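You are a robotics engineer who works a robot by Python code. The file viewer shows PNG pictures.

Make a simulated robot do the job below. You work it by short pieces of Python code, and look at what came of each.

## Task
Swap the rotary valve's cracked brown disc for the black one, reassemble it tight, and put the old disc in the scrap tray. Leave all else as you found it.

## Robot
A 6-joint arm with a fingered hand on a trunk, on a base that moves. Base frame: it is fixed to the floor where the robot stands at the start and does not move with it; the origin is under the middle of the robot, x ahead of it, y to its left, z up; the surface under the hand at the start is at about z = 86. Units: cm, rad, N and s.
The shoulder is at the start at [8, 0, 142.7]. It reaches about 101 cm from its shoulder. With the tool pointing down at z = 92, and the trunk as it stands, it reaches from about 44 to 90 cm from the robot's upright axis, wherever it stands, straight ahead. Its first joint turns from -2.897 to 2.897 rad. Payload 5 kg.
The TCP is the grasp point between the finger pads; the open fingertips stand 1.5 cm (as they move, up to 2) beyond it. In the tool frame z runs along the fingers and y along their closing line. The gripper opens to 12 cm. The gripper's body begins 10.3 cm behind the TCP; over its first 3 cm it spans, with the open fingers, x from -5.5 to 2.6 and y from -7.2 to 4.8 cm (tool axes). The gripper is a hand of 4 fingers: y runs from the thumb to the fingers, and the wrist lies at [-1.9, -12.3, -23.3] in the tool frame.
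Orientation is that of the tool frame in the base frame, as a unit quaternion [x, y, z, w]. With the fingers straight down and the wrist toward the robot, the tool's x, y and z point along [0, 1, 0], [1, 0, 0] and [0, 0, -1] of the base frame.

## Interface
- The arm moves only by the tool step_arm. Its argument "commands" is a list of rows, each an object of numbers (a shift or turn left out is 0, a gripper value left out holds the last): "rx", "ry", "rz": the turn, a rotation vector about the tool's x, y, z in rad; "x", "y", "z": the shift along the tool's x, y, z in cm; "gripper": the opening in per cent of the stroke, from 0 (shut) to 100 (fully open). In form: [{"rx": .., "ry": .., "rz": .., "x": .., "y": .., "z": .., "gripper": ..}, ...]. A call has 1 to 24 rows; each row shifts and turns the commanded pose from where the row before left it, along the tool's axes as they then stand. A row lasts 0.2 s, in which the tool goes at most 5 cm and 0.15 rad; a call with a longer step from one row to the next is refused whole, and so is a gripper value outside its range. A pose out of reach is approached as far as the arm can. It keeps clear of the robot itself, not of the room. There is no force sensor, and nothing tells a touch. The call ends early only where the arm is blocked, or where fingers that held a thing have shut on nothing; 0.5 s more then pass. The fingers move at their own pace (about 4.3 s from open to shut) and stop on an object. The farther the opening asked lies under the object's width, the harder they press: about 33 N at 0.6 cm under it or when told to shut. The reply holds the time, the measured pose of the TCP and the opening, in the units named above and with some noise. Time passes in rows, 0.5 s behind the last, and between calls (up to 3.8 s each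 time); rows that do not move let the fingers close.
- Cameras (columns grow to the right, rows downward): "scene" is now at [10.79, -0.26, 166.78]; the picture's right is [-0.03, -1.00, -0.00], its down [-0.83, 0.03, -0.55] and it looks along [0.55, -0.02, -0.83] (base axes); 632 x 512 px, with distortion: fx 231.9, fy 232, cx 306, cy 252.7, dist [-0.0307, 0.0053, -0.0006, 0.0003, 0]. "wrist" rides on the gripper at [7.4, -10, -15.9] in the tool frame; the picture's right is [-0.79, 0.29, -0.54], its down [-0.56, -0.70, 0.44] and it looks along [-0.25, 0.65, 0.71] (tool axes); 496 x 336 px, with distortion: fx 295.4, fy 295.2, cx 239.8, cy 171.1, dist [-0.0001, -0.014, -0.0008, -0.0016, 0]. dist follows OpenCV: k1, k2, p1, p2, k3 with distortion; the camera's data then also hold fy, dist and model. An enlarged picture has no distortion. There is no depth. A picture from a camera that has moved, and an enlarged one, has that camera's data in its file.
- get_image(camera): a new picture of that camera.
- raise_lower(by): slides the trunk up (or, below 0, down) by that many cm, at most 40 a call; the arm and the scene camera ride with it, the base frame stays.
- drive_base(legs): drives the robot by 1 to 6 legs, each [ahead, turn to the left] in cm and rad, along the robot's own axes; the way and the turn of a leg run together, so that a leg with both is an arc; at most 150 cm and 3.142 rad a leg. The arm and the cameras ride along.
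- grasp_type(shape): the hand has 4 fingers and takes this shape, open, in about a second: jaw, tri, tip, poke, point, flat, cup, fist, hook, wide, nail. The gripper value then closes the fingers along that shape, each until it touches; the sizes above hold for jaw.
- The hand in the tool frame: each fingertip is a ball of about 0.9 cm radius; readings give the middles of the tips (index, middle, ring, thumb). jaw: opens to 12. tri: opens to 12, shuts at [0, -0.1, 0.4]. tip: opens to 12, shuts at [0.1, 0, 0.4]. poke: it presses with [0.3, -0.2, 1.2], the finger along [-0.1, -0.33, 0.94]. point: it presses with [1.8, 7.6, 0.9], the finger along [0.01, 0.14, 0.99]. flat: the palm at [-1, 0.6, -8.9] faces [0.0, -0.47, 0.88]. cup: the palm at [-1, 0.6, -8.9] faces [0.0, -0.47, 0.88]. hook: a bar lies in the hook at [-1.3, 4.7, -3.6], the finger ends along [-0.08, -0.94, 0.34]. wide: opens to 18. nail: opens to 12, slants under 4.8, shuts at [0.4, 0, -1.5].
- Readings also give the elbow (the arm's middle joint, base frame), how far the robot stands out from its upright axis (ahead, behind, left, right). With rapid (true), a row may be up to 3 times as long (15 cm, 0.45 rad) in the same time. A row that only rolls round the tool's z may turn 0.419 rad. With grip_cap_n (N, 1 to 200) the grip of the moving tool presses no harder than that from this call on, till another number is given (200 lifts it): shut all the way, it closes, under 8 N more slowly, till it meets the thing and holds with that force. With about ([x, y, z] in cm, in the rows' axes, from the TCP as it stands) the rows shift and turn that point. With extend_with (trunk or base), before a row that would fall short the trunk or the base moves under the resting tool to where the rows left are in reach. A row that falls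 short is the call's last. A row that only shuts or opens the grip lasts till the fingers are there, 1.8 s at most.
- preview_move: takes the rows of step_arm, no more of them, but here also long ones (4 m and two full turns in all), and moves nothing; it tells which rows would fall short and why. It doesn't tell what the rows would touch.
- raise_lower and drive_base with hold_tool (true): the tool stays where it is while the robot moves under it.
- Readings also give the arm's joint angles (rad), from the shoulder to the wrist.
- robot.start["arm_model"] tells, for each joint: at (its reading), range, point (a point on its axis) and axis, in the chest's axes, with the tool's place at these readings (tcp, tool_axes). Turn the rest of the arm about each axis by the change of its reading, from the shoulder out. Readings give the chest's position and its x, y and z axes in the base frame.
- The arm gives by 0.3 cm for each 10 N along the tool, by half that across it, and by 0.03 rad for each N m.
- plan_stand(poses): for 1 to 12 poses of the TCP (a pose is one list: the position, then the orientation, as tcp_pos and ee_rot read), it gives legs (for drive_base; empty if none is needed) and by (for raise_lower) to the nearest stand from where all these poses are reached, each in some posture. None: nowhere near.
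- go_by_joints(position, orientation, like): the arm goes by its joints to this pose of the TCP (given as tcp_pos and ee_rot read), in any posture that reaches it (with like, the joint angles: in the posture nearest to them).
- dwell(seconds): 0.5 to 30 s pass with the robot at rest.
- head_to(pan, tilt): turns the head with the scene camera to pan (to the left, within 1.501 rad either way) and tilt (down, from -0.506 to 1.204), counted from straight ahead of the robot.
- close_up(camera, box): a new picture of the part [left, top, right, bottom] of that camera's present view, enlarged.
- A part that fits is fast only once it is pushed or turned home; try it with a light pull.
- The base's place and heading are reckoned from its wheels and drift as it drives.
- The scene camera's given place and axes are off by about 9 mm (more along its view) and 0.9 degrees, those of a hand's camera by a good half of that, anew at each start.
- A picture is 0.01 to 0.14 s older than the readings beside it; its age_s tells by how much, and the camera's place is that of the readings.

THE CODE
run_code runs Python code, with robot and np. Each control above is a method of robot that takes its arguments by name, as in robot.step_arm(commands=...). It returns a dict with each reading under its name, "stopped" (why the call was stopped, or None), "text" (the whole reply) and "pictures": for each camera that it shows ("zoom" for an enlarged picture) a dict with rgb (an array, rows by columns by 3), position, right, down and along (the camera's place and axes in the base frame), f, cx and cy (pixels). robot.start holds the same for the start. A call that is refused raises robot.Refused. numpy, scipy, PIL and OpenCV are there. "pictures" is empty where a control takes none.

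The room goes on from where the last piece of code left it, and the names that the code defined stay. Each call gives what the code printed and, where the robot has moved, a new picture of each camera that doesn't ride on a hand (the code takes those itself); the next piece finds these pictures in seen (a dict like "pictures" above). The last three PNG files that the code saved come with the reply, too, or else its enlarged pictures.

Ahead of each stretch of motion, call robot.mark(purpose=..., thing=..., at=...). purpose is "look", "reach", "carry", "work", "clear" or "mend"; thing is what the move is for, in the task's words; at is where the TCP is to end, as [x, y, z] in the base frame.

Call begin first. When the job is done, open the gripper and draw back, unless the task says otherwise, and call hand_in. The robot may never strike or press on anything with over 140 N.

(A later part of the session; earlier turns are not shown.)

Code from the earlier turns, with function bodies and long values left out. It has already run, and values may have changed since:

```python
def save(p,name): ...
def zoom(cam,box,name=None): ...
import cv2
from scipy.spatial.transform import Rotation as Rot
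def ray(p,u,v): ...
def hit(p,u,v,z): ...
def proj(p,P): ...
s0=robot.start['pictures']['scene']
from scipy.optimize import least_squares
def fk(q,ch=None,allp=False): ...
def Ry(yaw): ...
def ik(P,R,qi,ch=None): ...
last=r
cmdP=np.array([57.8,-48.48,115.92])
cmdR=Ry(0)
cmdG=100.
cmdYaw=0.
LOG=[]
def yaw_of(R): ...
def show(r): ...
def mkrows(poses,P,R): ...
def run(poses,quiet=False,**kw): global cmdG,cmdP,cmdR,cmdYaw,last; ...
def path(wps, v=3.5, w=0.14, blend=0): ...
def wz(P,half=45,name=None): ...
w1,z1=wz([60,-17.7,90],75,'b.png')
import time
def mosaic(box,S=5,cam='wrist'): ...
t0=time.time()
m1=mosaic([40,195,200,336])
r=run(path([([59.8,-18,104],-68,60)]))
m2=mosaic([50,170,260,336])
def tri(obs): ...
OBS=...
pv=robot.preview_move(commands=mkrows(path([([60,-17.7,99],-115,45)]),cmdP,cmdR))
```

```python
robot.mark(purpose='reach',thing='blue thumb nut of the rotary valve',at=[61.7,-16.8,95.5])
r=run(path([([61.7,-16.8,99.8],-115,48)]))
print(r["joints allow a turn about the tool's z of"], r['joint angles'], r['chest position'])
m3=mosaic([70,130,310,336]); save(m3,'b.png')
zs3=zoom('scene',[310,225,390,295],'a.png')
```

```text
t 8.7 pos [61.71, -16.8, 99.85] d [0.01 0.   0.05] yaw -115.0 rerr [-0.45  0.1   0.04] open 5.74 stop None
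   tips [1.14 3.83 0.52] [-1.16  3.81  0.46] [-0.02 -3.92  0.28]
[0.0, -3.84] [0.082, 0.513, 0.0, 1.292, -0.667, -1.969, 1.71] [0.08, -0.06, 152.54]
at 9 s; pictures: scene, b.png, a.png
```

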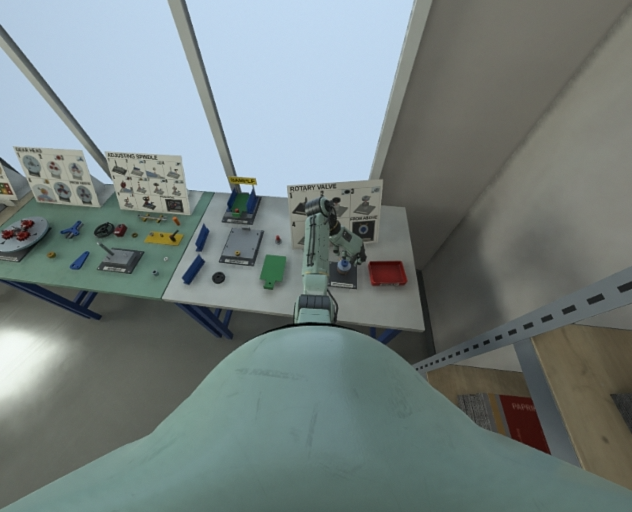

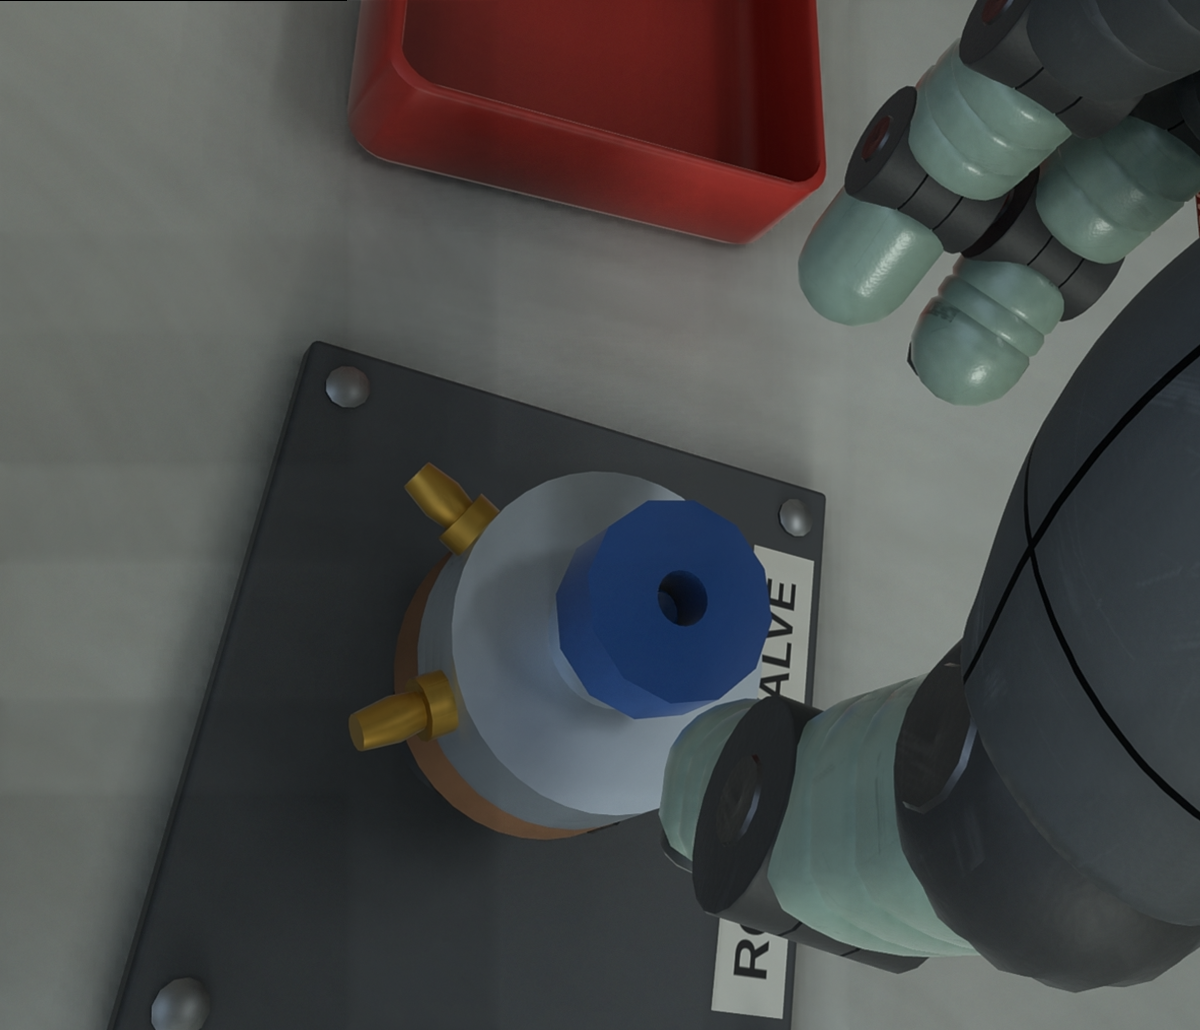

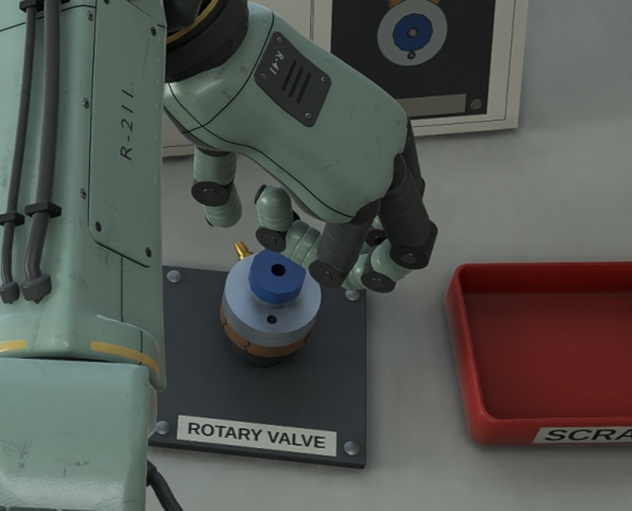

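```python
OBS.append((m3,dict(nut=(683,598),sTL=(180.5,1007),sTR=(347.5,386.5),sBR=(795,517.5),lTR=(754.5,545.5),lBR=(813.5,561),lTL=(712,1010),lBL=(783,1018.5))))
def camR(p):
    M=np.stack([p['right'],p['down'],p['along']],1); U,_,Vt=np.linalg.svd(M); return U@Vt
for p,o in OBS: print(p['R'].T@(p['position']-p['tcp']), np.degrees(Rot.from_matrix(p['R'].T@camR(p)).as_rotvec()))
C0=np.mean([p['R'].T@(p['position']-p['tcp']) for p,o in OBS],0); RC0=Rot.from_matrix([p['R'].T@camR(p) for p,o in OBS]).mean().as_matrix()
def toolpose(p):
    R=camR(p)@RC0.T; return p['position']-R@C0,R
def pj(p,Xt,cal):
    c=(np.atleast_2d(Xt)-C0-cal[:3])@(Rot.from_rotvec(cal[3:6]).as_matrix()@RC0)
    return np.stack([p['cx']+p['f']*c[:,0]/c[:,2],p['cy']+p['f']*c[:,1]/c[:,2]],1).squeeze()
print(pj(m3,m3['tips'],np.zeros(6)),pj(m2,m2['tips'],np.zeros(6)))
TIPOBS=[(m3,0,(853,269)),(m3,1,(968,349)),(m2,0,(966,38))]
def BA(usetips=True):
    keys=[k for k in dict.fromkeys(sum([list(o) for p,o in OBS],[])) if sum(k in o for p,o in OBS)>1]
    X0=np.array([tri([(p,o[k]) for p,o in OBS if k in o])[0] for k in keys]); n=len(OBS)
    TP=[toolpose(p) for p,o in OBS]
    def f(x):
        cal=x[:6]; dv=x[6:6+6*n].reshape(n,6); X=dict(zip(keys,x[6+6*n:].reshape(-1,3)))
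        res=[cal[:3]/.35,cal[3:]/.007,(dv[:,:3]/.04).ravel(),(dv[:,3:]/.002).ravel()]
        for (p,o),d,(P,R) in zip(OBS,dv,TP):
            P=P+d[:3]; R=Rot.from_rotvec(d[3:]).as_matrix()@R
            ks=[k for k in o if k in X]
            res.append(((pj(p,(np.array([X[k] for k in ks])-P)@R,cal)-np.array([o[k] for k in ks]))/0.8).ravel())
        if usetips:
            for p,i,uv in TIPOBS: res.append((pj(p,p['tips'][i],cal)-uv)/6)
        for grp in (['sTL','sTR','sBL','sBR'],['lTL','lTR','lBL','lBR']):
            z=np.array([X[k][2] for k in grp if k in X]); res.append((z-z.mean())/.02)
        return np.concatenate(res)
    s=least_squares(f,np.r_[np.zeros(6+6*n),X0.ravel()]); sd=np.sqrt(np.diag(np.linalg.inv(s.jac.T@s.jac)))
    print('cost',s.cost,len(s.fun)-len(s.x),'cal',s.x[:3],np.degrees(s.x[3:6]),'sd',sd[:3],np.degrees(sd[3:6]))
    X=dict(zip(keys,s.x[6+6*n:].reshape(-1,3)))
    for k,e in zip(keys,sd[6+6*n:].reshape(-1,3)): print(k,X[k],e)
    return s.x[:6],X,s.x[6:6+6*n].reshape(n,6)
BA(False); CAL,XW,DV=BA(True); print(DV)
```

```text
[  7.462  -9.994 -15.925] [-34.975  48.01  140.497]
[  7.327 -10.113 -15.819] [-34.851  48.123 140.481]
[  7.406  -9.95  -15.905] [-34.917  47.885 140.668]
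[[ 850.719  274.784]
 [ 969.606  355.635]
 [1422.29   545.746]
 [ 750.173  801.522]] [[ 964.449   51.387]
 [1078.319  124.016]
 [1519.652  364.97 ]
 [ 824.055  664.637]]
cost 6.663451067663282 24 cal [0.022 0.017 0.008] [ 0.17  -0.129  0.079] sd [0.114 0.139 0.35 ] [0.169 0.139 0.387]
nut [ 61.982 -16.721  95.419] [0.051 0.051 0.414]
pinh [ 60.12  -16.427  93.081] [0.058 0.06  0.433]
sTL [ 66.873 -11.864  87.188] [0.084 0.092 0.47 ]
sTR [ 65.188 -22.863  87.192] [0.065 0.069 0.471]
sBR [ 54.673 -21.24   87.188] [0.091 0.076 0.47 ]
lTL [ 57.202 -11.27   87.176] [0.09  0.096 0.464]
lTR [ 55.787 -20.487  87.172] [0.081 0.068 0.465]
lBL [ 55.644 -11.035  87.185] [0.098 0.102 0.464]
lBR [ 54.228 -20.256  87.175] [0.092 0.075 0.465]
cost 7.513941595983916 30 cal [0.009 0.005 0.053] [ 0.186 -0.104  0.124] sd [0.112 0.132 0.144] [0.168 0.133 0.375]
nut [ 61.966 -16.713  95.344] [0.047 0.049 0.13 ]
pinh [ 60.103 -16.418  93.003] [0.053 0.057 0.16 ]
sTL [ 66.869 -11.854  87.098] [0.082 0.087 0.205]
sTR [ 65.173 -22.865  87.101] [0.059 0.068 0.207]
sBR [ 54.648 -21.23   87.097] [0.083 0.074 0.205]
lTL [ 57.187 -11.251  87.086] [0.087 0.088 0.197]
lTR [ 55.763 -20.478  87.082] [0.074 0.066 0.199]
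lBL [ 55.628 -11.014  87.095] [0.095 0.094 0.197]
lBR [ 54.203 -20.244  87.085] [0.083 0.073 0.199]
[[-0.043  0.033 -0.01   0.     0.001  0.   ]
 [ 0.059 -0.065  0.019 -0.001 -0.001 -0.   ]
 [-0.016  0.032 -0.009  0.    -0.     0.   ]]
at 9 s; pictures: none, as the robot has not moved
```

```python
def calcam(p,d=np.zeros(6),pose=None):
    P,R=toolpose(p) if pose is None else pose
    P=P+d[:3]; R=Rot.from_rotvec(d[3:]).as_matrix()@R
    Rc=R@Rot.from_rotvec(CAL[3:]).as_matrix()@RC0
    q=dict(p); q.update(position=P+R@(C0+CAL[:3]),right=Rc[:,0],down=Rc[:,1],along=Rc[:,2],P=P,Rt=R); return q
c1,c2,c3=[calcam(p,d) for (p,o),d in zip(OBS,DV)]
AXY=XW['nut'][:2].copy()
def polar(X,c=None):
    c=AXY if c is None else c
    d=X[:2]-c[:2]; return round(np.linalg.norm(d),3),round(np.degrees(np.arctan2(d[1],d[0])),1),round(X[2],2)
print('nut verts',[polar(hit(c3,*uv,95.344)) for uv in [(641,501),(692,501),(736,526),(765,567),(772,618),(717,697),(671,703),(628,680),(596,636)]])
print('cap top',[polar(hit(c3,*uv,93.003)) for uv in [(600,471),(452,620),(500,755),(620,814)]],[polar(hit(c1,*uv,93.003)) for uv in [(500,133),(365,270),(500,404),(638,270)]])
def cyl(p,u,v,rad,c=None):
    c=AXY if c is None else c
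    o,d=ray(p,u,v); a=d[:2]@d[:2]; b=2*d[:2]@(o[:2]-c[:2]); cc=(o[:2]-c[:2])@(o[:2]-c[:2])-rad**2
    t=(-b-np.sqrt(max(b*b-4*a*cc,0)))/2/a; return o+t*d
print('nut bottom',[polar(cyl(c3,*uv,1.5)) for uv in [(556,602),(562,652),(592,696),(636,718)]])
print('cap bottom',[polar(cyl(c3,*uv,2.6)) for uv in [(418,650),(470,780)]])
print('disc bottom',[polar(cyl(c3,*uv,2.6)) for uv in [(394,670),(450,795)]])
print('plate bottom',hit(c3,200,735,87.09),hit(c3,195,735,86.3))
print(polar(XW['pinh']), polar(XW['sBR'],XW['sTR']), polar(XW['sTL'],XW['sTR']))
```

```text
nut verts [(np.float64(1.626), np.float64(-64.4), np.float64(95.34)), (np.float64(1.579), np.float64(-97.1), np.float64(95.34)), (np.float64(1.582), np.float64(-128.5), np.float64(95.34)), (np.float64(1.613), np.float64(-157.7), np.float64(95.34)), (np.float64(1.588), np.float64(172.8), np.float64(95.34)), (np.float64(1.551), np.float64(110.3), np.float64(95.34)), (np.float64(1.589), np.float64(81.4), np.float64(95.34)), (np.float64(1.578), np.float64(53.6), np.float64(95.34)), (np.float64(1.595), np.float64(24.6), np.float64(95.34))]
cap top [(np.float64(2.792), np.float64(-83.2), np.float64(93.0)), (np.float64(2.818), np.float64(-0.9), np.float64(93.0)), (np.float64(2.753), np.float64(44.8), np.float64(93.0)), (np.float64(2.778), np.float64(90.9), np.float64(93.0))] [(np.float64(2.796), np.float64(8.5), np.float64(93.0)), (np.float64(2.781), np.float64(96.9), np.float64(93.0)), (np.float64(2.768), np.float64(-178.5), np.float64(93.0)), (np.float64(2.786), np.float64(-88.4), np.float64(93.0))]
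nut bottom [(np.float64(1.5), np.float64(-7.2), np.float64(93.93)), (np.float64(1.5), np.float64(22.8), np.float64(93.95)), (np.float64(1.5), np.float64(54.2), np.float64(93.95)), (np.float64(1.5), np.float64(86.8), np.float64(93.85))]
cap bottom [(np.float64(2.6), np.float64(-2.2), np.float64(90.77)), (np.float64(2.6), np.float64(49.7), np.float64(91.01))]
disc bottom [(np.float64(2.6), np.float64(-0.7), np.float64(89.55)), (np.float64(2.6), np.float64(51.8), np.float64(89.89))]
plate bottom [ 67.113 -16.046  87.09 ] [ 67.044 -16.19   86.3  ]
(np.float64(1.887), np.float64(171.0), np.float64(93.0)) (np.float64(10.652), np.float64(171.2), np.float64(87.1)) (np.float64(11.141), np.float64(81.2), np.float64(87.1))
at 9 s; pictures: none, as the robot has not moved
```

```python
def polar(X,c=None):
    c=AXY if c is None else c
    d=X[:2]-c[:2]; return round(float(np.linalg.norm(d)),3),round(float(np.degrees(np.arctan2(d[1],d[0]))),1),round(float(X[2]),2)
print('nut bottom',[polar(cyl(c3,*uv,1.595)) for uv in [(556,602),(562,652),(592,696),(636,718)]])
print('cap bottom',[polar(cyl(c3,*uv,2.79)) for uv in [(418,650),(470,780)]])
print('disc bottom',[polar(cyl(c3,*uv,2.79)) for uv in [(394,670),(450,795)]])
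ps=[(np.r_[AXY,95.2],Ry(-113),None)]+[(np.r_[AXY,95.2],Ry(y),None) for y in range(-98,130,15)]
print(robot.preview_move(commands=mkrows(ps,cmdP,cmdR))['text'])
# board top
cw=calcam(w1)
s1=seen['scene']
for a,b in [((286,165),(288,184)),((389,159),(383,180)),((293,236),(292,249)),((383,229),(378,242))]: print(tri([(s0,a),(s1,b)]))
print(hit(cw,0,131,86.3),hit(cw,230,173,86.3))
for z in (105,110,115): print(hit(s0,286,165,z),hit(s0,389,159,z))
```

```text
nut bottom [(1.595, -4.3, 94.17), (1.595, 23.2, 94.15), (1.595, 52.4, 94.17), (1.595, 80.5, 94.22)]
cap bottom [(2.79, 0.9, 91.36), (2.79, 47.8, 91.54)]
disc bottom [(2.79, 2.2, 90.16), (2.79, 49.7, 90.45)]
would fall short: row 17 (row 17: the arm is stretched; short by 0.3 cm and 0.105 rad; no clear posture reaches the last pose from here; it does with the tool turned by [-0.035, -0.262, 0.0] rad about the base axes; with extend_with the robot looks for a place from which the rows are in reach)
fingertips at the last pose, as now bent (base frame): [[58.7, -14.4, 94.7], [60.5, -13.0, 94.7], [64.9, -15.4, 101.7], [64.2, -19.9, 94.9]]
(array([ 93.904,   5.431, 107.546]), array([0.093, 0.093]))
(array([ 88.624, -34.615, 113.191]), array([0.175, 0.175]))
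(array([71.487,  3.932, 88.751]), array([0.466, 0.466]))
(array([ 77.081, -37.468,  85.031]), array([0.125, 0.125]))
[76.035 -1.276 86.3  ] [ 77.861 -32.645  86.3  ]
[ 97.465   5.773 105.   ] [100.586 -39.674 105.   ]
[ 90.45    5.284 110.   ] [ 93.318 -36.484 110.   ]
[ 83.435   4.796 115.   ] [ 86.051 -33.294 115.   ]
at 9 s; pictures: scene
```

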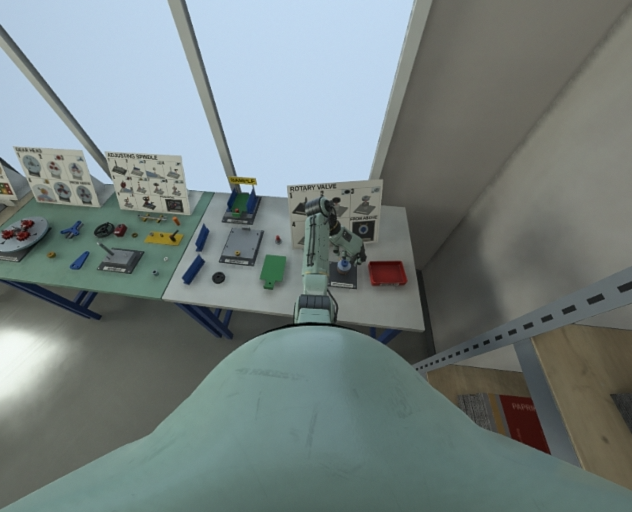

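```python
def at(xy,z,yaw,c=(0,0)):
    return np.r_[xy[0],xy[1],z]-Ry(yaw)@np.r_[c[0],c[1],0]
def hold(n,g=None): return [(cmdP.copy(),cmdR.copy(),g)]*n
CN=(0,0.08)
ps=path([(at(AXY,96.5,-112,CN),-112,42,1.7),(at(AXY,95.15,-112,CN),-112,38,0.7)])
ps+=[(ps[-1][0],ps[-1][1],None),(ps[-1][0],ps[-1][1],15)]
r=run(ps)
m4=mosaic([110,130,330,336]); save(m4,'b.png')
zs3=zoom('scene',[320,240,370,290],'a.png')
```

```text
t 11.0 pos [61.91, -16.56, 94.92] d [-0.09  0.08 -0.23] yaw -112.0 rerr [ 0.27  0.18 -0.04] open 2.49 stop None
   tips [1.16 2.02 0.41] [-1.26  2.    0.3 ] [-0.05 -2.02  0.29]
at 11 s; pictures: scene, b.png, a.png
```

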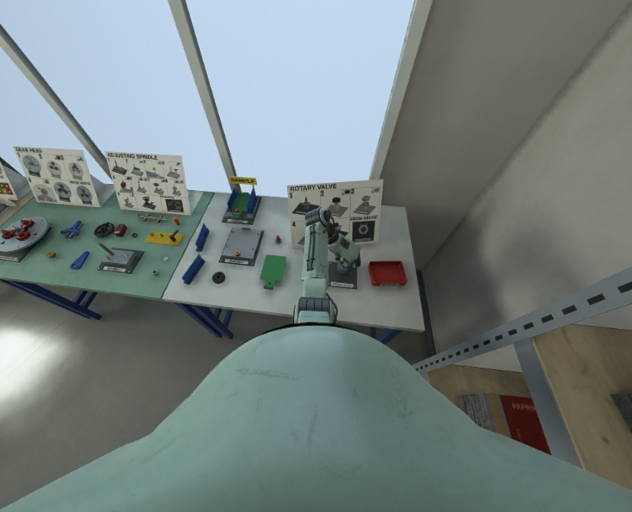

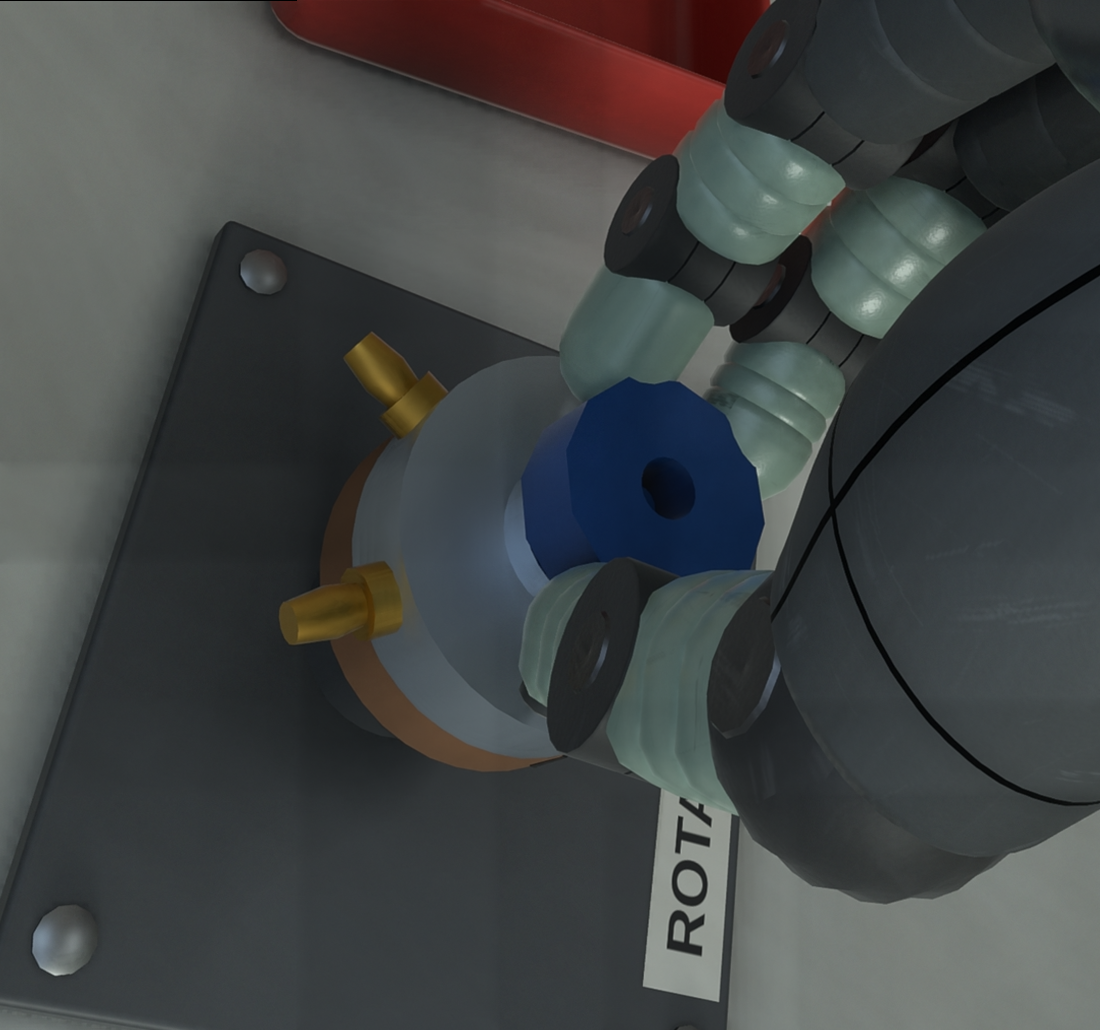

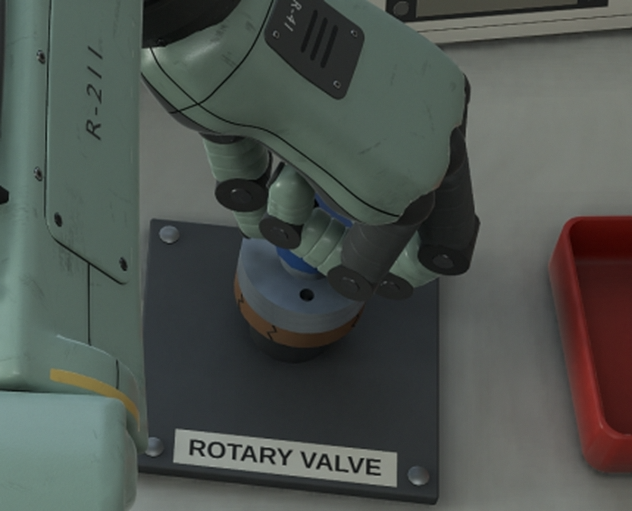

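```python
OBS.append((m4,dict(nut=(668.5,488),sTL=(65,940),sTR=(263.5,272),lTL=(643.5,987),lBL=(719,1001))))
robot.mark(purpose='work',thing='unscrew the blue thumb nut',at=[61.97,-16.71,95.2])
CN=(0,0.15)
r=run(path([(at(AXY,95.05,-100,CN),-100,None)],w=0.08)+[(at(AXY,95.05,y,CN),Ry(y),None) for y in (-92,-83.6,-75.3,-67)])
m5=mosaic([110,130,330,336]); save(m5,'b.png')
```

```text
t 12.8 pos [61.91, -16.64, 95.04] d [ 0.   -0.06 -0.01] yaw -67.3 rerr [-0.02  0.11 -0.27] open 2.42 stop None
   tips [1.14 2.04 0.37] [-1.31  2.01  0.27] [-0.05 -2.02  0.29]
at 13 s; pictures: scene, b.png
```

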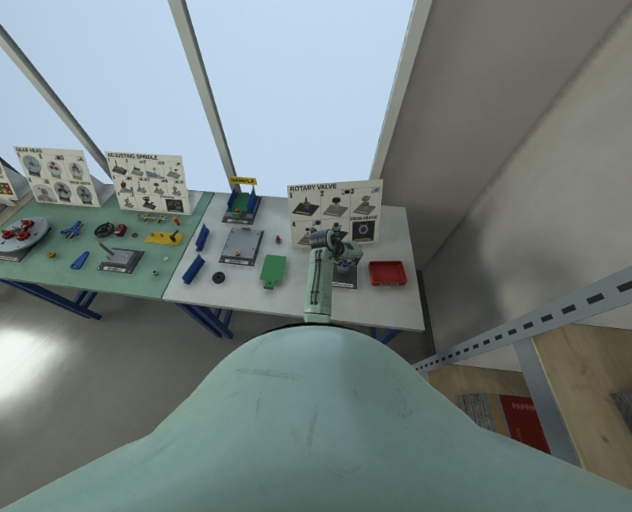

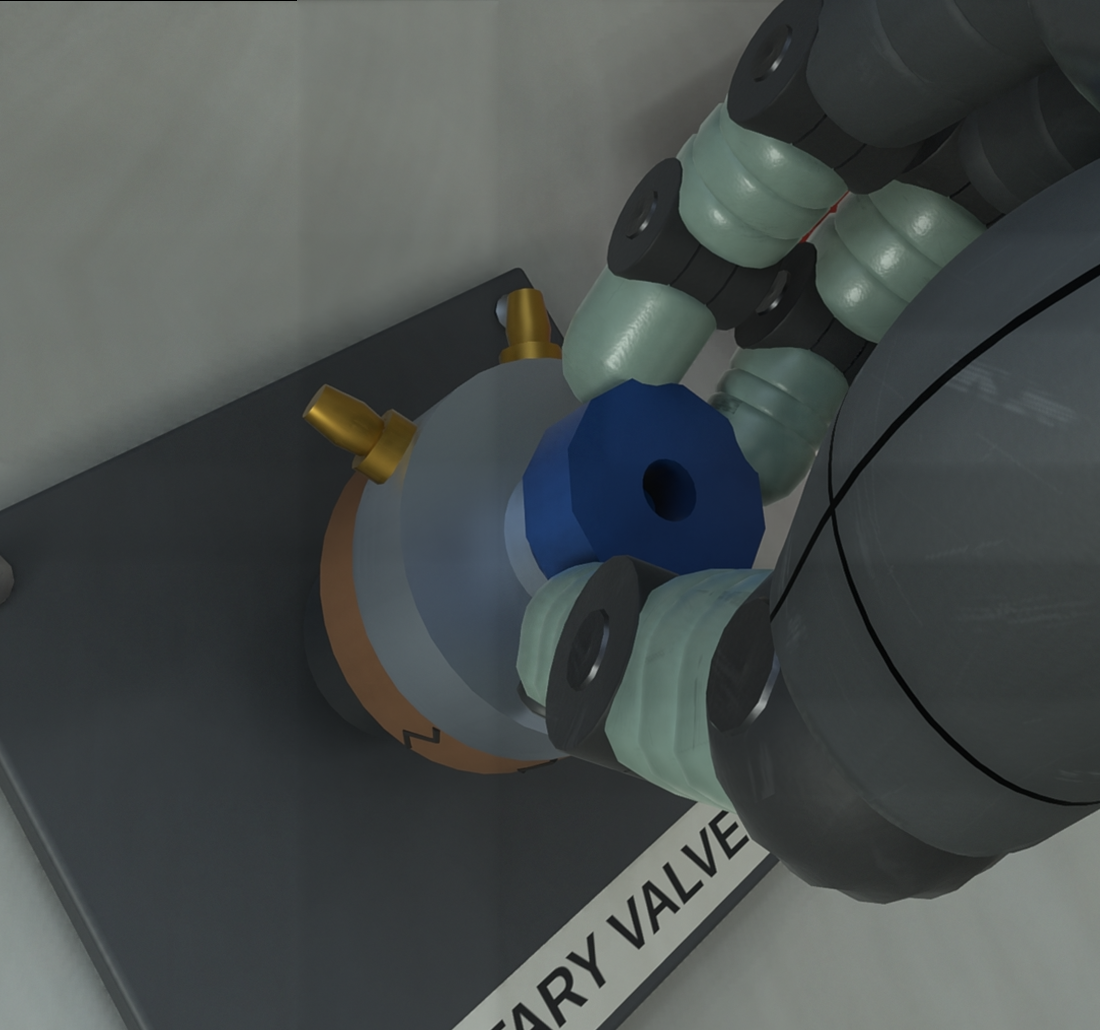

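```python
def arc(y0,y1,z0,z1,c,g=None,w=0.145,xy=None):
    xy=AXY if xy is None else xy
    n=int(np.ceil(abs(np.radians(y1-y0))/w))
    return [(at(xy,z0+(z1-z0)*k/n,y0+(y1-y0)*k/n,c),Ry(y0+(y1-y0)*k/n),g) for k in range(1,n+1)]
r=run(arc(-67,98,95.05,95.15,CN))
m6=mosaic([90,130,330,336]); save(m6,'b.png')
zs3=zoom('scene',[320,240,370,290],'a.png')
```

```text
t 17.2 pos [61.89, -16.92, 95.1] d [-0.1  -0.06 -0.05] yaw 98.0 rerr [0.23 0.02 0.02] open 2.3 stop None
   tips [1.14 2.04 0.37] [-1.14  2.    0.34] [-0.2  -2.04  0.36]
at 17 s; pictures: scene, b.png, a.png
```

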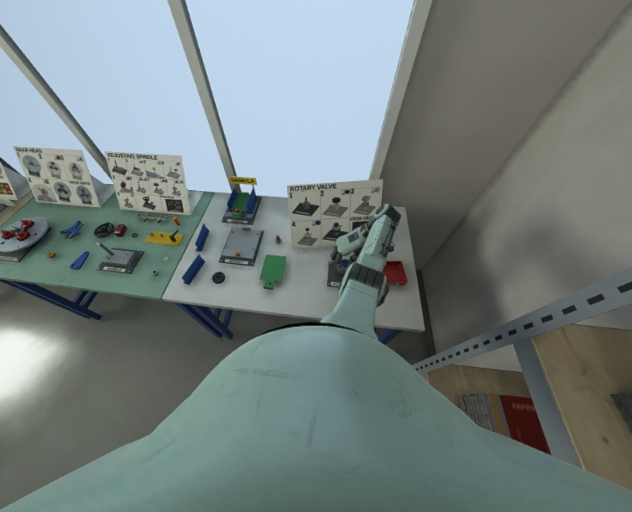

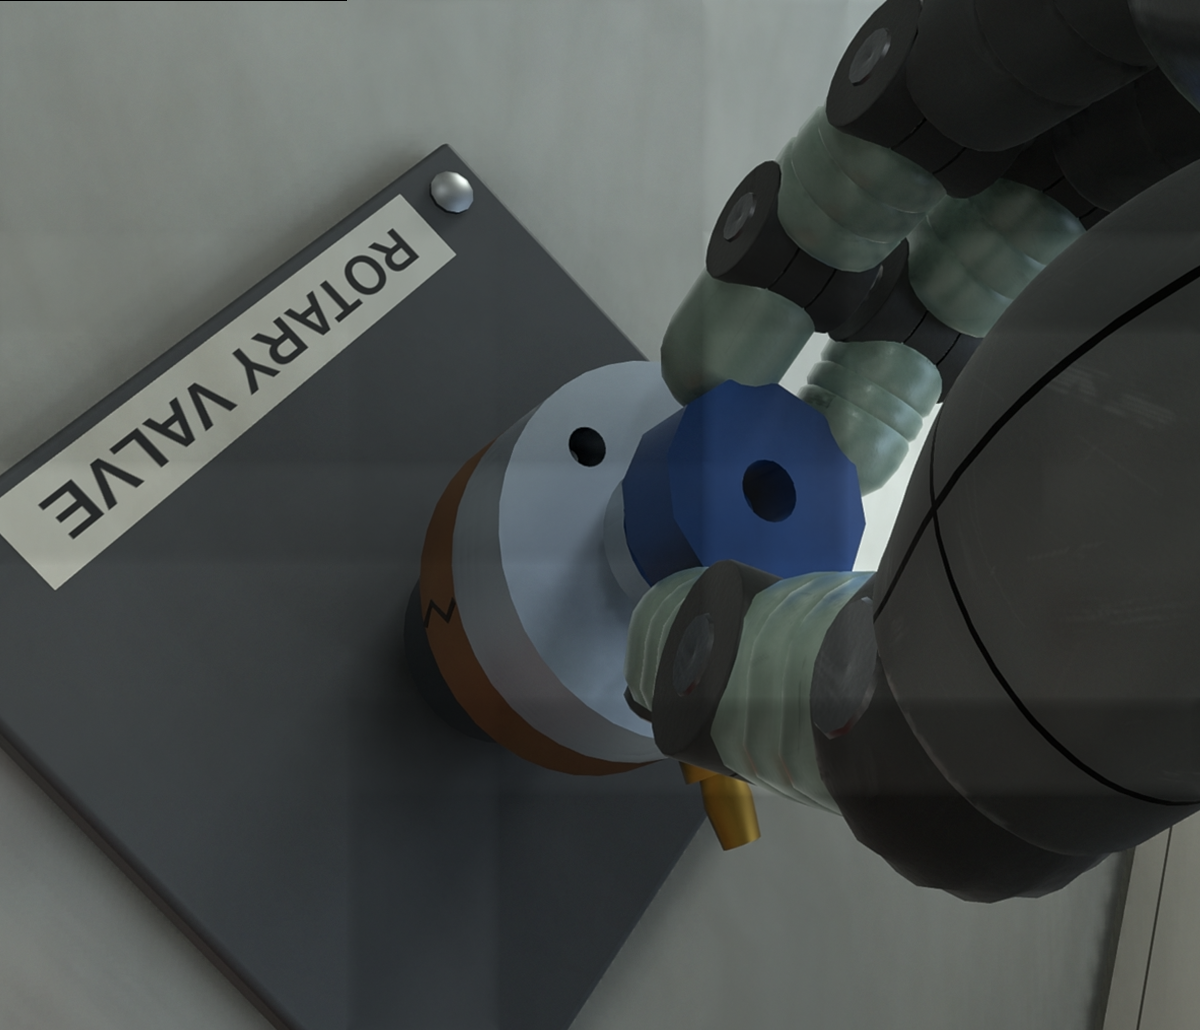

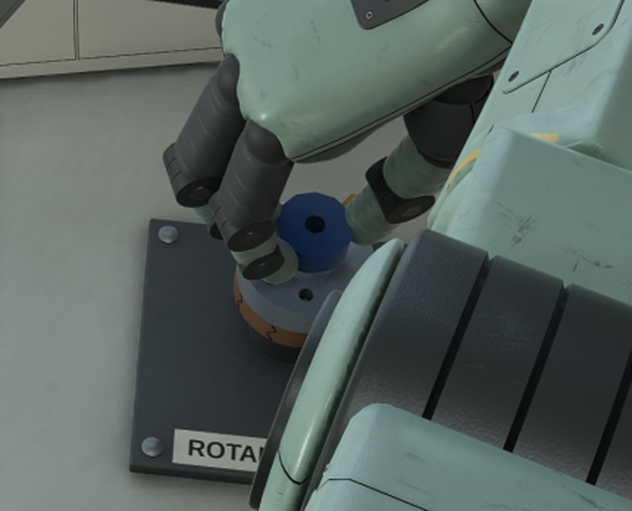

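```python
OBS.append((m6,dict(pinh=(587,446.5),sBL=(452,192),lBL=(401.5,194),lTL=(456.5,254.5),lTR=(55,590))))
CAL,XW,DV=BA(True); print(DV)
AXY=XW['nut'][:2].copy()
c6=calcam(m6,DV[-1])
def onaxis(p,u,v,xy=None):
    xy=AXY if xy is None else xy
    o,d=ray(p,u,v); t=(xy-o[:2])@d[:2]/(d[:2]@d[:2]); return o+t*d
X=onaxis(c6,769.5,490.5); print(X, c6['Rt'].T@(X-c6['P']))
c4=calcam(m4,DV[-2]); X=onaxis(c4,668.5,488); print(X, c4['Rt'].T@(X-c4['P']))
c1,c2,c3=[calcam(p,d) for (p,o),d in zip(OBS[:3],DV)]
print('stud top',onaxis(c2,541,406),onaxis(c1,535,242))
```

```text
cost 15.717885712219225 50 cal [-0.131  0.114  0.108] [ 0.39  -0.088 -0.229] sd [0.084 0.085 0.099] [0.135 0.096 0.344]
nut [ 61.895 -16.747  95.294] [0.024 0.026 0.091]
pinh [ 60.026 -16.477  92.904] [0.025 0.028 0.095]
sTL [ 66.745 -11.843  87.007] [0.05  0.049 0.12 ]
sTR [ 65.121 -22.863  87.009] [0.043 0.044 0.122]
sBL [ 56.216 -10.277  87.012] [0.055 0.058 0.119]
sBR [ 54.593 -21.305  87.001] [0.05  0.052 0.121]
lTL [ 57.062 -11.308  86.979] [0.049 0.051 0.117]
lTR [ 55.699 -20.558  86.964] [0.042 0.044 0.119]
lBL [ 55.506 -11.086  86.995] [0.053 0.058 0.117]
lBR [ 54.138 -20.327  86.975] [0.048 0.053 0.119]
[[-0.09   0.045 -0.01   0.001  0.002  0.001]
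 [ 0.044 -0.045  0.017 -0.001  0.     0.   ]
 [-0.01   0.033 -0.012 -0.001  0.     0.001]
 [ 0.022 -0.065  0.    -0.    -0.    -0.   ]
 [ 0.034  0.032  0.005 -0.     0.    -0.001]]
[ 61.893 -16.745  95.363] [-0.028  0.265 -0.151]
[ 61.896 -16.748  95.291] [ 0.018  0.26  -0.195]
stud top [ 61.876 -16.745  94.599] [ 61.893 -16.749  94.659]
at 17 s; pictures: none, as the robot has not moved
```

```python
def rows_about(rows,c,quiet=False,**kw):
    global cmdP,cmdR,cmdG,last,cmdYaw
    c=np.r_[c[0],c[1],0.]
    r=robot.step_arm(commands=rows,about=[float(x) for x in c],**kw)
    A=cmdP+cmdR@c; R=cmdR
    for w in rows:
        A=A+R@np.array([w.get(k,0) for k in 'xyz']); R=R@Rot.from_rotvec([w.get(k,0) for k in ('rx','ry','rz')]).as_matrix(); cmdG=w.get('gripper',cmdG)
    cmdR=R; cmdP=A-R@c; cmdYaw=yaw_of(R); last=r; LOG.append((cmdP.copy(),cmdR.copy(),{k:v for k,v in r.items() if k!='pictures'}))
    if not quiet or r['stopped']: show(r)
    if r['stopped']: print(r['text']); raise RuntimeError('stopped')
    return r
def rolls(deg,n):
    w=np.ones(n); w[0]=w[-1]=.5; w=w/w.sum()
    return [{'rz':float(-np.radians(deg)*k)} for k in w]
def shiftrow(target,c,R=None):
    A=cmdP+cmdR@np.r_[c[0],c[1],0.]; d=(cmdR if R is None else R).T@(np.array(target)-A)
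    return dict(x=float(d[0]),y=float(d[1]),z=float(d[2]))
CN=(0,0.22)
def nuthole(m,guess):
    g=m['rgb'].astype(float); u,v=[int(x) for x in guess]; h=55
    sub=cv2.GaussianBlur(g[v-h:v+h,u-h:u+h,2],(0,0),1)
    ring=np.median([sub[h+int(44*np.sin(a)),h+int(44*np.cos(a))] for a in np.linspace(0,6.28,30)])
    mk=(sub<ring*0.86).astype(np.uint8); n,lab=cv2.connectedComponents(mk)
    l=np.bincount(lab[h-15:h+15,h-15:h+15].ravel())[1:].argmax()+1
    cs,_=cv2.findContours((lab==l).astype(np.uint8),cv2.RETR_EXTERNAL,cv2.CHAIN_APPROX_NONE)
    e=cv2.fitEllipse(cs[0]); return np.array(e[0])+[u-h,v-h],e[1]
turned=210
def zn(t): return 0.125*t/360
def unscrew_cycle(bias=0.12):
    global turned
    robot.mark(purpose='work',thing='unscrew the blue thumb nut',at=[float(AXY[0]),float(AXY[1]),95.15+zn(turned+210)])
    rows_about([{'gripper':40}]+rolls(-210,14)+[shiftrow(np.r_[AXY,95.1+zn(turned)],CN,Ry(-112)),{'gripper':15}],CN,grip_cap_n=20)
    rows_about([{'z':-bias,'rz':-0.07}]+rolls(210-np.degrees(0.07),19),CN)
    turned+=210
    return mosaic([95,155,290,290])
m7=unscrew_cycle(); save(m7,'b.png')
uv,e=nuthole(m7,(745,365)); print(uv,e,onaxis(calcam(m7),*uv))
```

```text
t 23.4 pos [61.89, -16.65, 95.0] d [-0.09 -0.11 -0.17] yaw -112.1 rerr [-0.25 -0.07 -0.15] open 2.54 stop None
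   tips [1.12 2.14 0.4 ] [-1.18  2.04  0.41] [-0.01 -2.07  0.31]
t 27.9 pos [61.88, -16.87, 95.21] d [-0.05  0.09 -0.08] yaw 98.0 rerr [ 0.35 -0.09  0.02] open 2.47 stop None
   tips [1.12 2.14 0.4 ] [-1.18  2.04  0.41] [-0.1  -2.09  0.32]
[744.539 344.216] (89.57913208007812, 107.78250885009766) [ 61.627 -16.615  95.658]
at 28 s; pictures: scene, b.png
```

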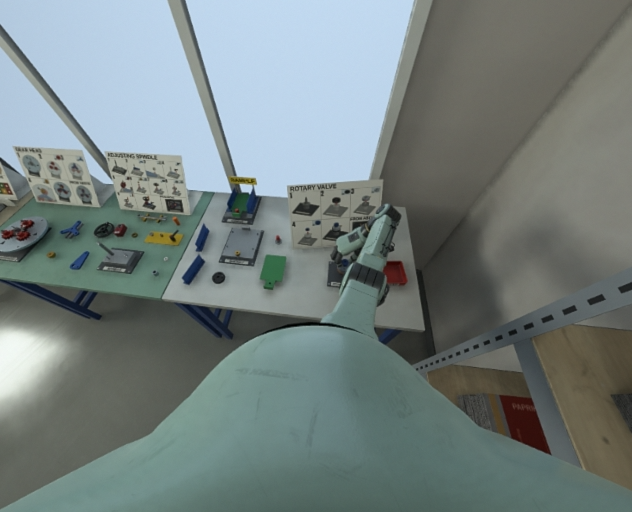

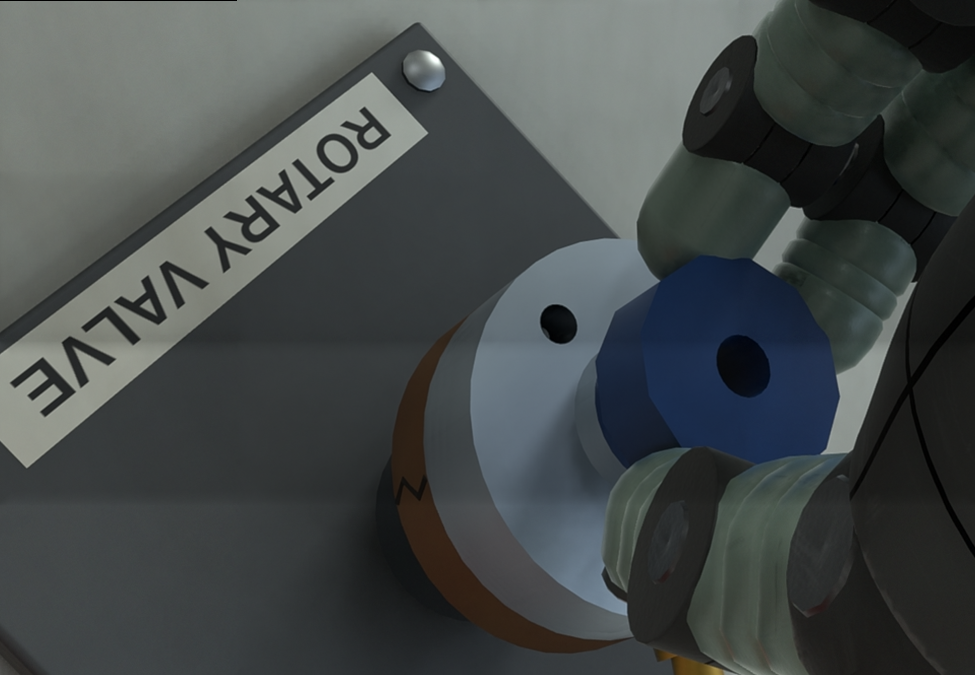

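```python
from scipy.ndimage import map_coordinates, gaussian_filter
def mosaic(box,S=5,cam='wrist'):
    l,t,rr,b=[int(x) for x in box]
    W,H=(496,336) if cam=='wrist' else (632,512)
    f0,cx0,cy0=(295.4,239.8,171.1) if cam=='wrist' else (231.9,306,252.7)
    l=max(l,0);t=max(t,0);rr=min(rr,W);b=min(b,H)
    tw,th=int(W/S),int(H/S)
    nx=max(1,int(np.ceil((rr-l-6)/(tw-6)))); ny=max(1,int(np.ceil((b-t-6)/(th-6))))
    F=f0*S; CX=(cx0-l)*S; CY=(cy0-t)*S
    acc=np.zeros(((b-t)*S,(rr-l)*S,3)); wt=np.zeros(acc.shape[:2]); metas=[]
    for x in np.linspace(l,rr-tw,nx):
        for y in np.linspace(t,b-th,ny):
            p=zoom(cam,[int(x),int(y),int(x)+tw,int(y)+th]); k=F/p['f']
            M=np.array([[k,0,CX-k*p['cx']],[0,k,CY-k*p['cy']]])
            h_,w_=p['rgb'].shape[:2]
            m=np.minimum.outer(np.minimum(np.arange(h_),np.arange(h_)[::-1]),np.minimum(np.arange(w_),np.arange(w_)[::-1])).clip(0.01,15).astype(np.float32)
            mm=cv2.warpAffine(m,M,acc.shape[1::-1])
            im=cv2.warpAffine(p['rgb'].astype(np.float32),M,acc.shape[1::-1],flags=cv2.INTER_CUBIC,borderMode=cv2.BORDER_REPLICATE)
            ov=(mm>2)&(wt>2)
            if ov.sum()>100: im=im*np.median((acc[ov]/wt[ov][:,None]+1)/(im[ov]+1))
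            acc+=im*mm[...,None]; wt+=mm; metas.append(p)
    o={k:np.mean([m[k] for m in metas],0) for k in ('position','right','down','along')}
    o.update(f=F,cx=CX,cy=CY,rgb=(255*((acc/np.maximum(wt,1e-6)[...,None]).clip(0,220)/220)**0.8).astype(np.uint8))
    o['tcp']=np.array(last['tcp_pos']); o['R']=Rot.from_quat(last['ee_rot']).as_matrix(); o['tips']=np.array(last['fingertips']); o['cmdP']=cmdP.copy(); o['cmdR']=cmdR.copy()
    return o
def circ(c,r,a0=0,a1=360,n=40,R=np.eye(3)):
    a=np.radians(np.linspace(a0,a1,n,endpoint=(a1-a0<360))); return np.array(c)+np.stack([r*np.cos(a),r*np.sin(a),0*a],1)@R.T
def edges(m,uv,nrm,srch):
    if 'sm' not in m: m['sm']=gaussian_filter(np.log(m['rgb'].astype(float)+15),(1,1,0))
    s=np.arange(-srch-1,srch+1.01,.25)
    pts=uv[:,None,:]+s[None,:,None]*nrm[:,None,:]
    pr=np.stack([map_coordinates(m['sm'][...,k],[pts[...,1],pts[...,0]],order=1,mode='nearest') for k in range(3)],-1)
    g=np.linalg.norm(pr[:,8:]-pr[:,:-8],axis=-1); i=g.argmax(1)
    return uv+s[4:-4][i][:,None]*nrm, g.max(1)
def normals(uv):
    t=np.gradient(uv,axis=0); t/=np.linalg.norm(t,axis=1)[:,None]; return np.stack([t[:,1],-t[:,0]],1)
def findcirc(c,C,r,srch=10):
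    uv=proj(c,circ(C,r)); n=normals(uv); x=np.zeros(3)
    for s in (srch,4,2.5):
        e,g=edges(c,uv+x[:2]+x[2]*n,n,s); d=((e-uv)*n).sum(1)
        x=least_squares(lambda x:n@x[:2]+x[2]-d,x,loss='soft_l1',f_scale=.5).x
    return proj(c,C)+x[:2],x
def nutz(m,zg):
    c=calcam(m); a,xa=findcirc(c,XW['pinh'],0.29); b,xb=findcirc(c,np.r_[AXY,zg],0.41)
    return onaxis(c,*(b-xa[:2])),xa,xb
print(nutz(m6,95.36)); print(nutz(m7,95.44))
```

```text
(array([ 61.895, -16.746,  95.36 ]), array([-3.299, -0.237, -0.136]), array([-3.312, -0.306, -0.968]))
(array([ 61.884, -16.74 ,  95.406]), array([-1.452, -3.964,  0.055]), array([-3.37 , -4.081, -0.735]))
at 28 s; pictures: none, as the robot has not moved
```

```python
m8=unscrew_cycle(0.2); save(m8,'b.png'); print(turned,nutz(m8,95.294+zn(turned)),95.294+zn(turned))
```

```text
t 33.9 pos [61.88, -16.59, 95.08] d [-0.1  -0.05 -0.17] yaw -111.8 rerr [-0.36 -0.05  0.21] open 2.6 stop None
   tips [1.12 2.14 0.4 ] [-1.12  2.09  0.37] [-0.02 -1.99  0.32]
t 38.4 pos [61.91, -16.97, 95.28] d [-0.02 -0.01 -0.17] yaw 98.3 rerr [0.34 0.14 0.26] open 2.48 stop None
   tips [1.12 2.14 0.4 ] [-1.12  2.09  0.37] [-0.1  -2.    0.24]
630 (array([ 61.888, -16.743,  95.486]), array([0.481, 0.776, 0.07 ]), array([-0.902,  0.859, -0.835])) 95.51275
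at 38 s; pictures: scene, b.png
```

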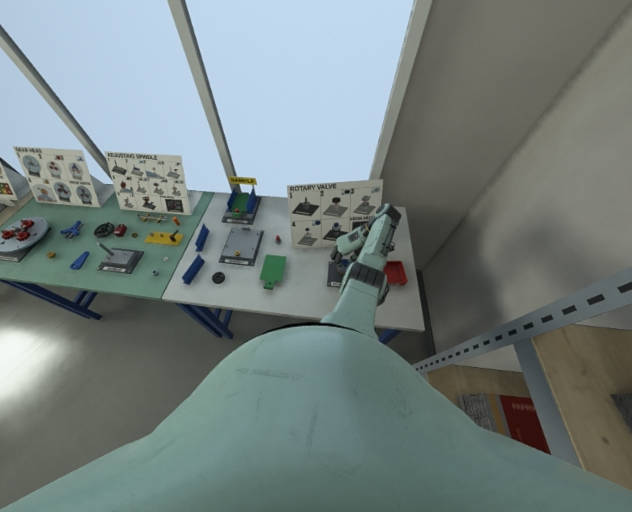

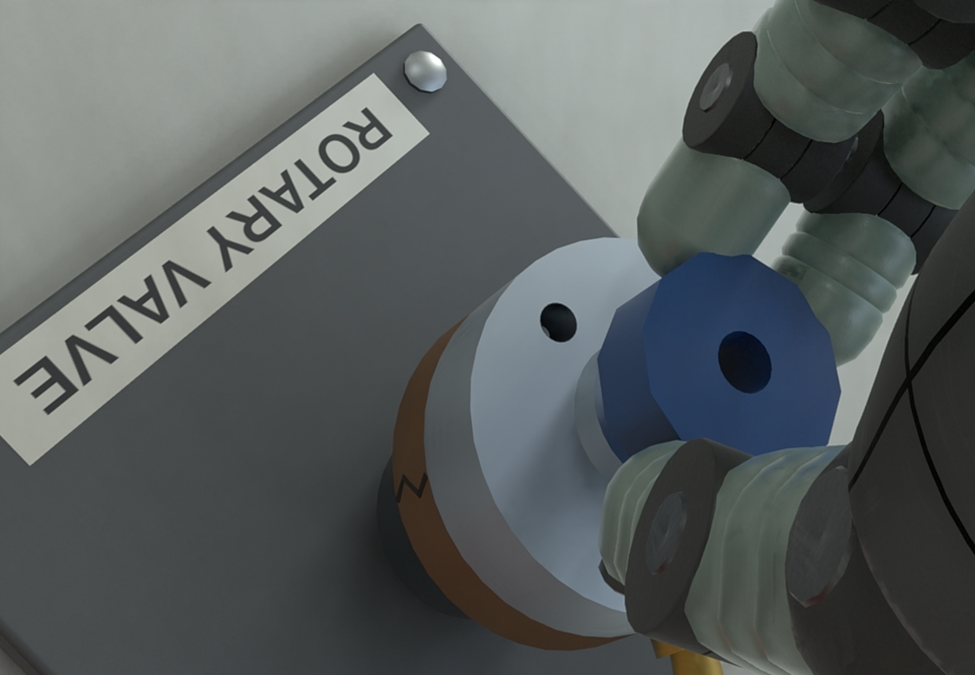

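```python
for i in range(3):
    m8=unscrew_cycle(0.25); X,xa,xb=nutz(m8,95.294+zn(turned)); print(turned,X,xa,xb,95.294+zn(turned))
    if X[2]>95.294+zn(turned)+0.06 or np.linalg.norm(X[:2]-AXY)>0.05: break
save(m8,'b.png')
```

```text
t 44.5 pos [61.79, -16.43, 95.19] d [-0.19  0.11 -0.13] yaw -112.1 rerr [-0.07  0.25 -0.15] open 2.57 stop None
   tips [1.18 2.11 0.36] [-1.12  2.09  0.37] [-0.05 -2.11  0.32]
t 48.9 pos [61.93, -16.91, 95.4] d [ 0.    0.05 -0.17] yaw 97.9 rerr [-0.22 -0.13 -0.09] open 2.36 stop None
   tips [1.03 2.12 0.55] [-1.24  2.15  0.4 ] [-0.05 -2.03  0.28]
840 [ 61.887 -16.742  95.543] [2.361 4.907 0.085] [ 0.259  5.233 -0.773] 95.58566666666667
t 55.0 pos [61.82, -16.67, 95.25] d [-0.16 -0.13 -0.14] yaw -112.1 rerr [-0.09  0.13 -0.15] open 2.3 stop None
   tips [1.21 2.06 0.49] [-1.24  1.95  0.53] [ 0.02 -2.21  0.24]
t 59.4 pos [61.94, -16.94, 95.25] d [ 0.01  0.02 -0.39] yaw 98.4 rerr [ 0.02 -0.23  0.38] open 2.31 stop None
   tips [1.23 1.92 0.4 ] [-1.24  1.95  0.53] [-0.07 -2.07  0.19]
1050 [ 61.884 -16.741  95.645] [ 7.418 -0.778  0.148] [ 6.372 -1.333 -0.631] 95.65858333333333
t 65.7 pos [62.0, -16.53, 95.32] d [ 0.02  0.01 -0.14] yaw -111.7 rerr [0.   0.   0.32] open 2.63 stop None
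   tips [1.17 2.14 0.38] [-1.16  2.01  0.4 ] [ 0.02 -2.1   0.18]
t 70.1 pos [61.91, -16.88, 95.52] d [-0.02  0.08 -0.19] yaw 98.3 rerr [0.21 0.24 0.26] open 2.49 stop None
   tips [1.07 2.01 0.5 ] [-1.16  2.01  0.4 ] [-0.08 -2.15  0.25]
1260 [ 61.876 -16.736  95.691] [-2.417 -9.648  0.223] [ -4.903 -10.253  -0.645] 95.7315
at 70 s; pictures: scene, b.png
```

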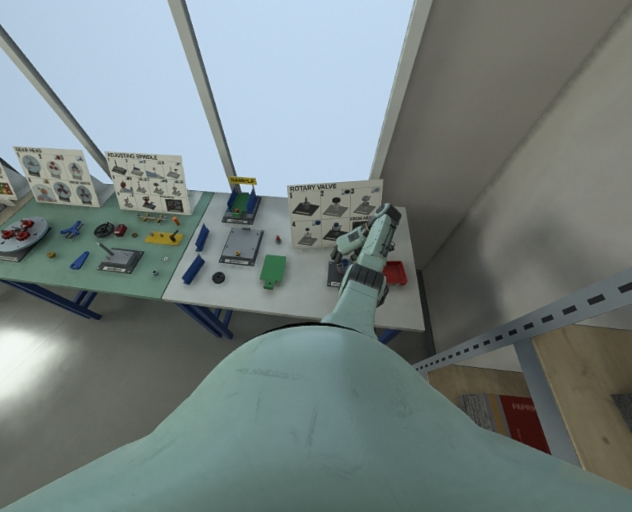

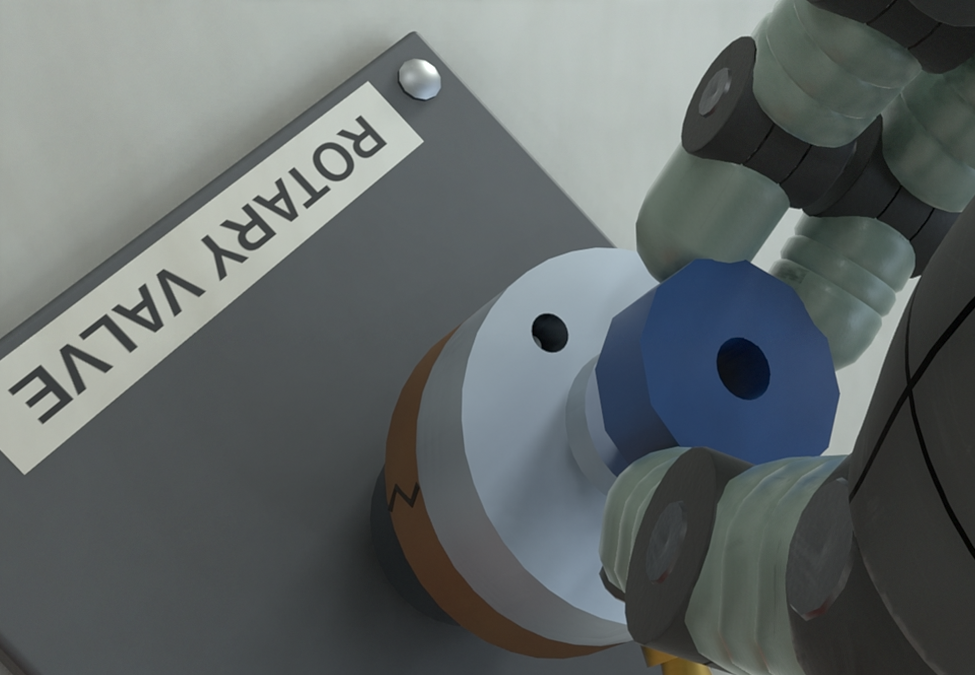

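```python
def nutz(m,zg):
    c=calcam(m); a,xa=findcirc(c,XW['pinh'],0.29,16); b,xb=findcirc(c,np.r_[AXY,zg],0.40,18)
    return onaxis(c,*(b-xa[:2])),xa,xb
for i in range(3):
    m8=unscrew_cycle(0.25); X,xa,xb=nutz(m8,95.294+zn(turned)); print(turned,X,xa,xb,95.294+zn(turned))
    if X[2]>95.294+zn(turned)+0.03 or np.linalg.norm(X[:2]-AXY)>0.05: break
save(m8,'b.png')
```

```text
t 76.2 pos [61.88, -16.51, 95.38] d [-0.1   0.03 -0.16] yaw -112.0 rerr [-0.36 -0.05 -0.04] open 2.68 stop None
   tips [1.14 2.13 0.44] [-1.22  2.11  0.42] [ 0.01 -2.08  0.33]
t 80.7 pos [61.87, -16.92, 95.76] d [-0.06  0.04 -0.03] yaw 98.0 rerr [ 0.47 -0.08  0.02] open 2.43 stop None
   tips [1.19 1.97 0.4 ] [-1.07  1.92  0.45] [-0.08 -2.02  0.23]
1470 [ 61.836 -16.715  95.917] [-0.757  0.409  0.049] [ 1.556 -6.676 -1.643] 95.80441666666667
at 81 s; pictures: scene, b.png
```

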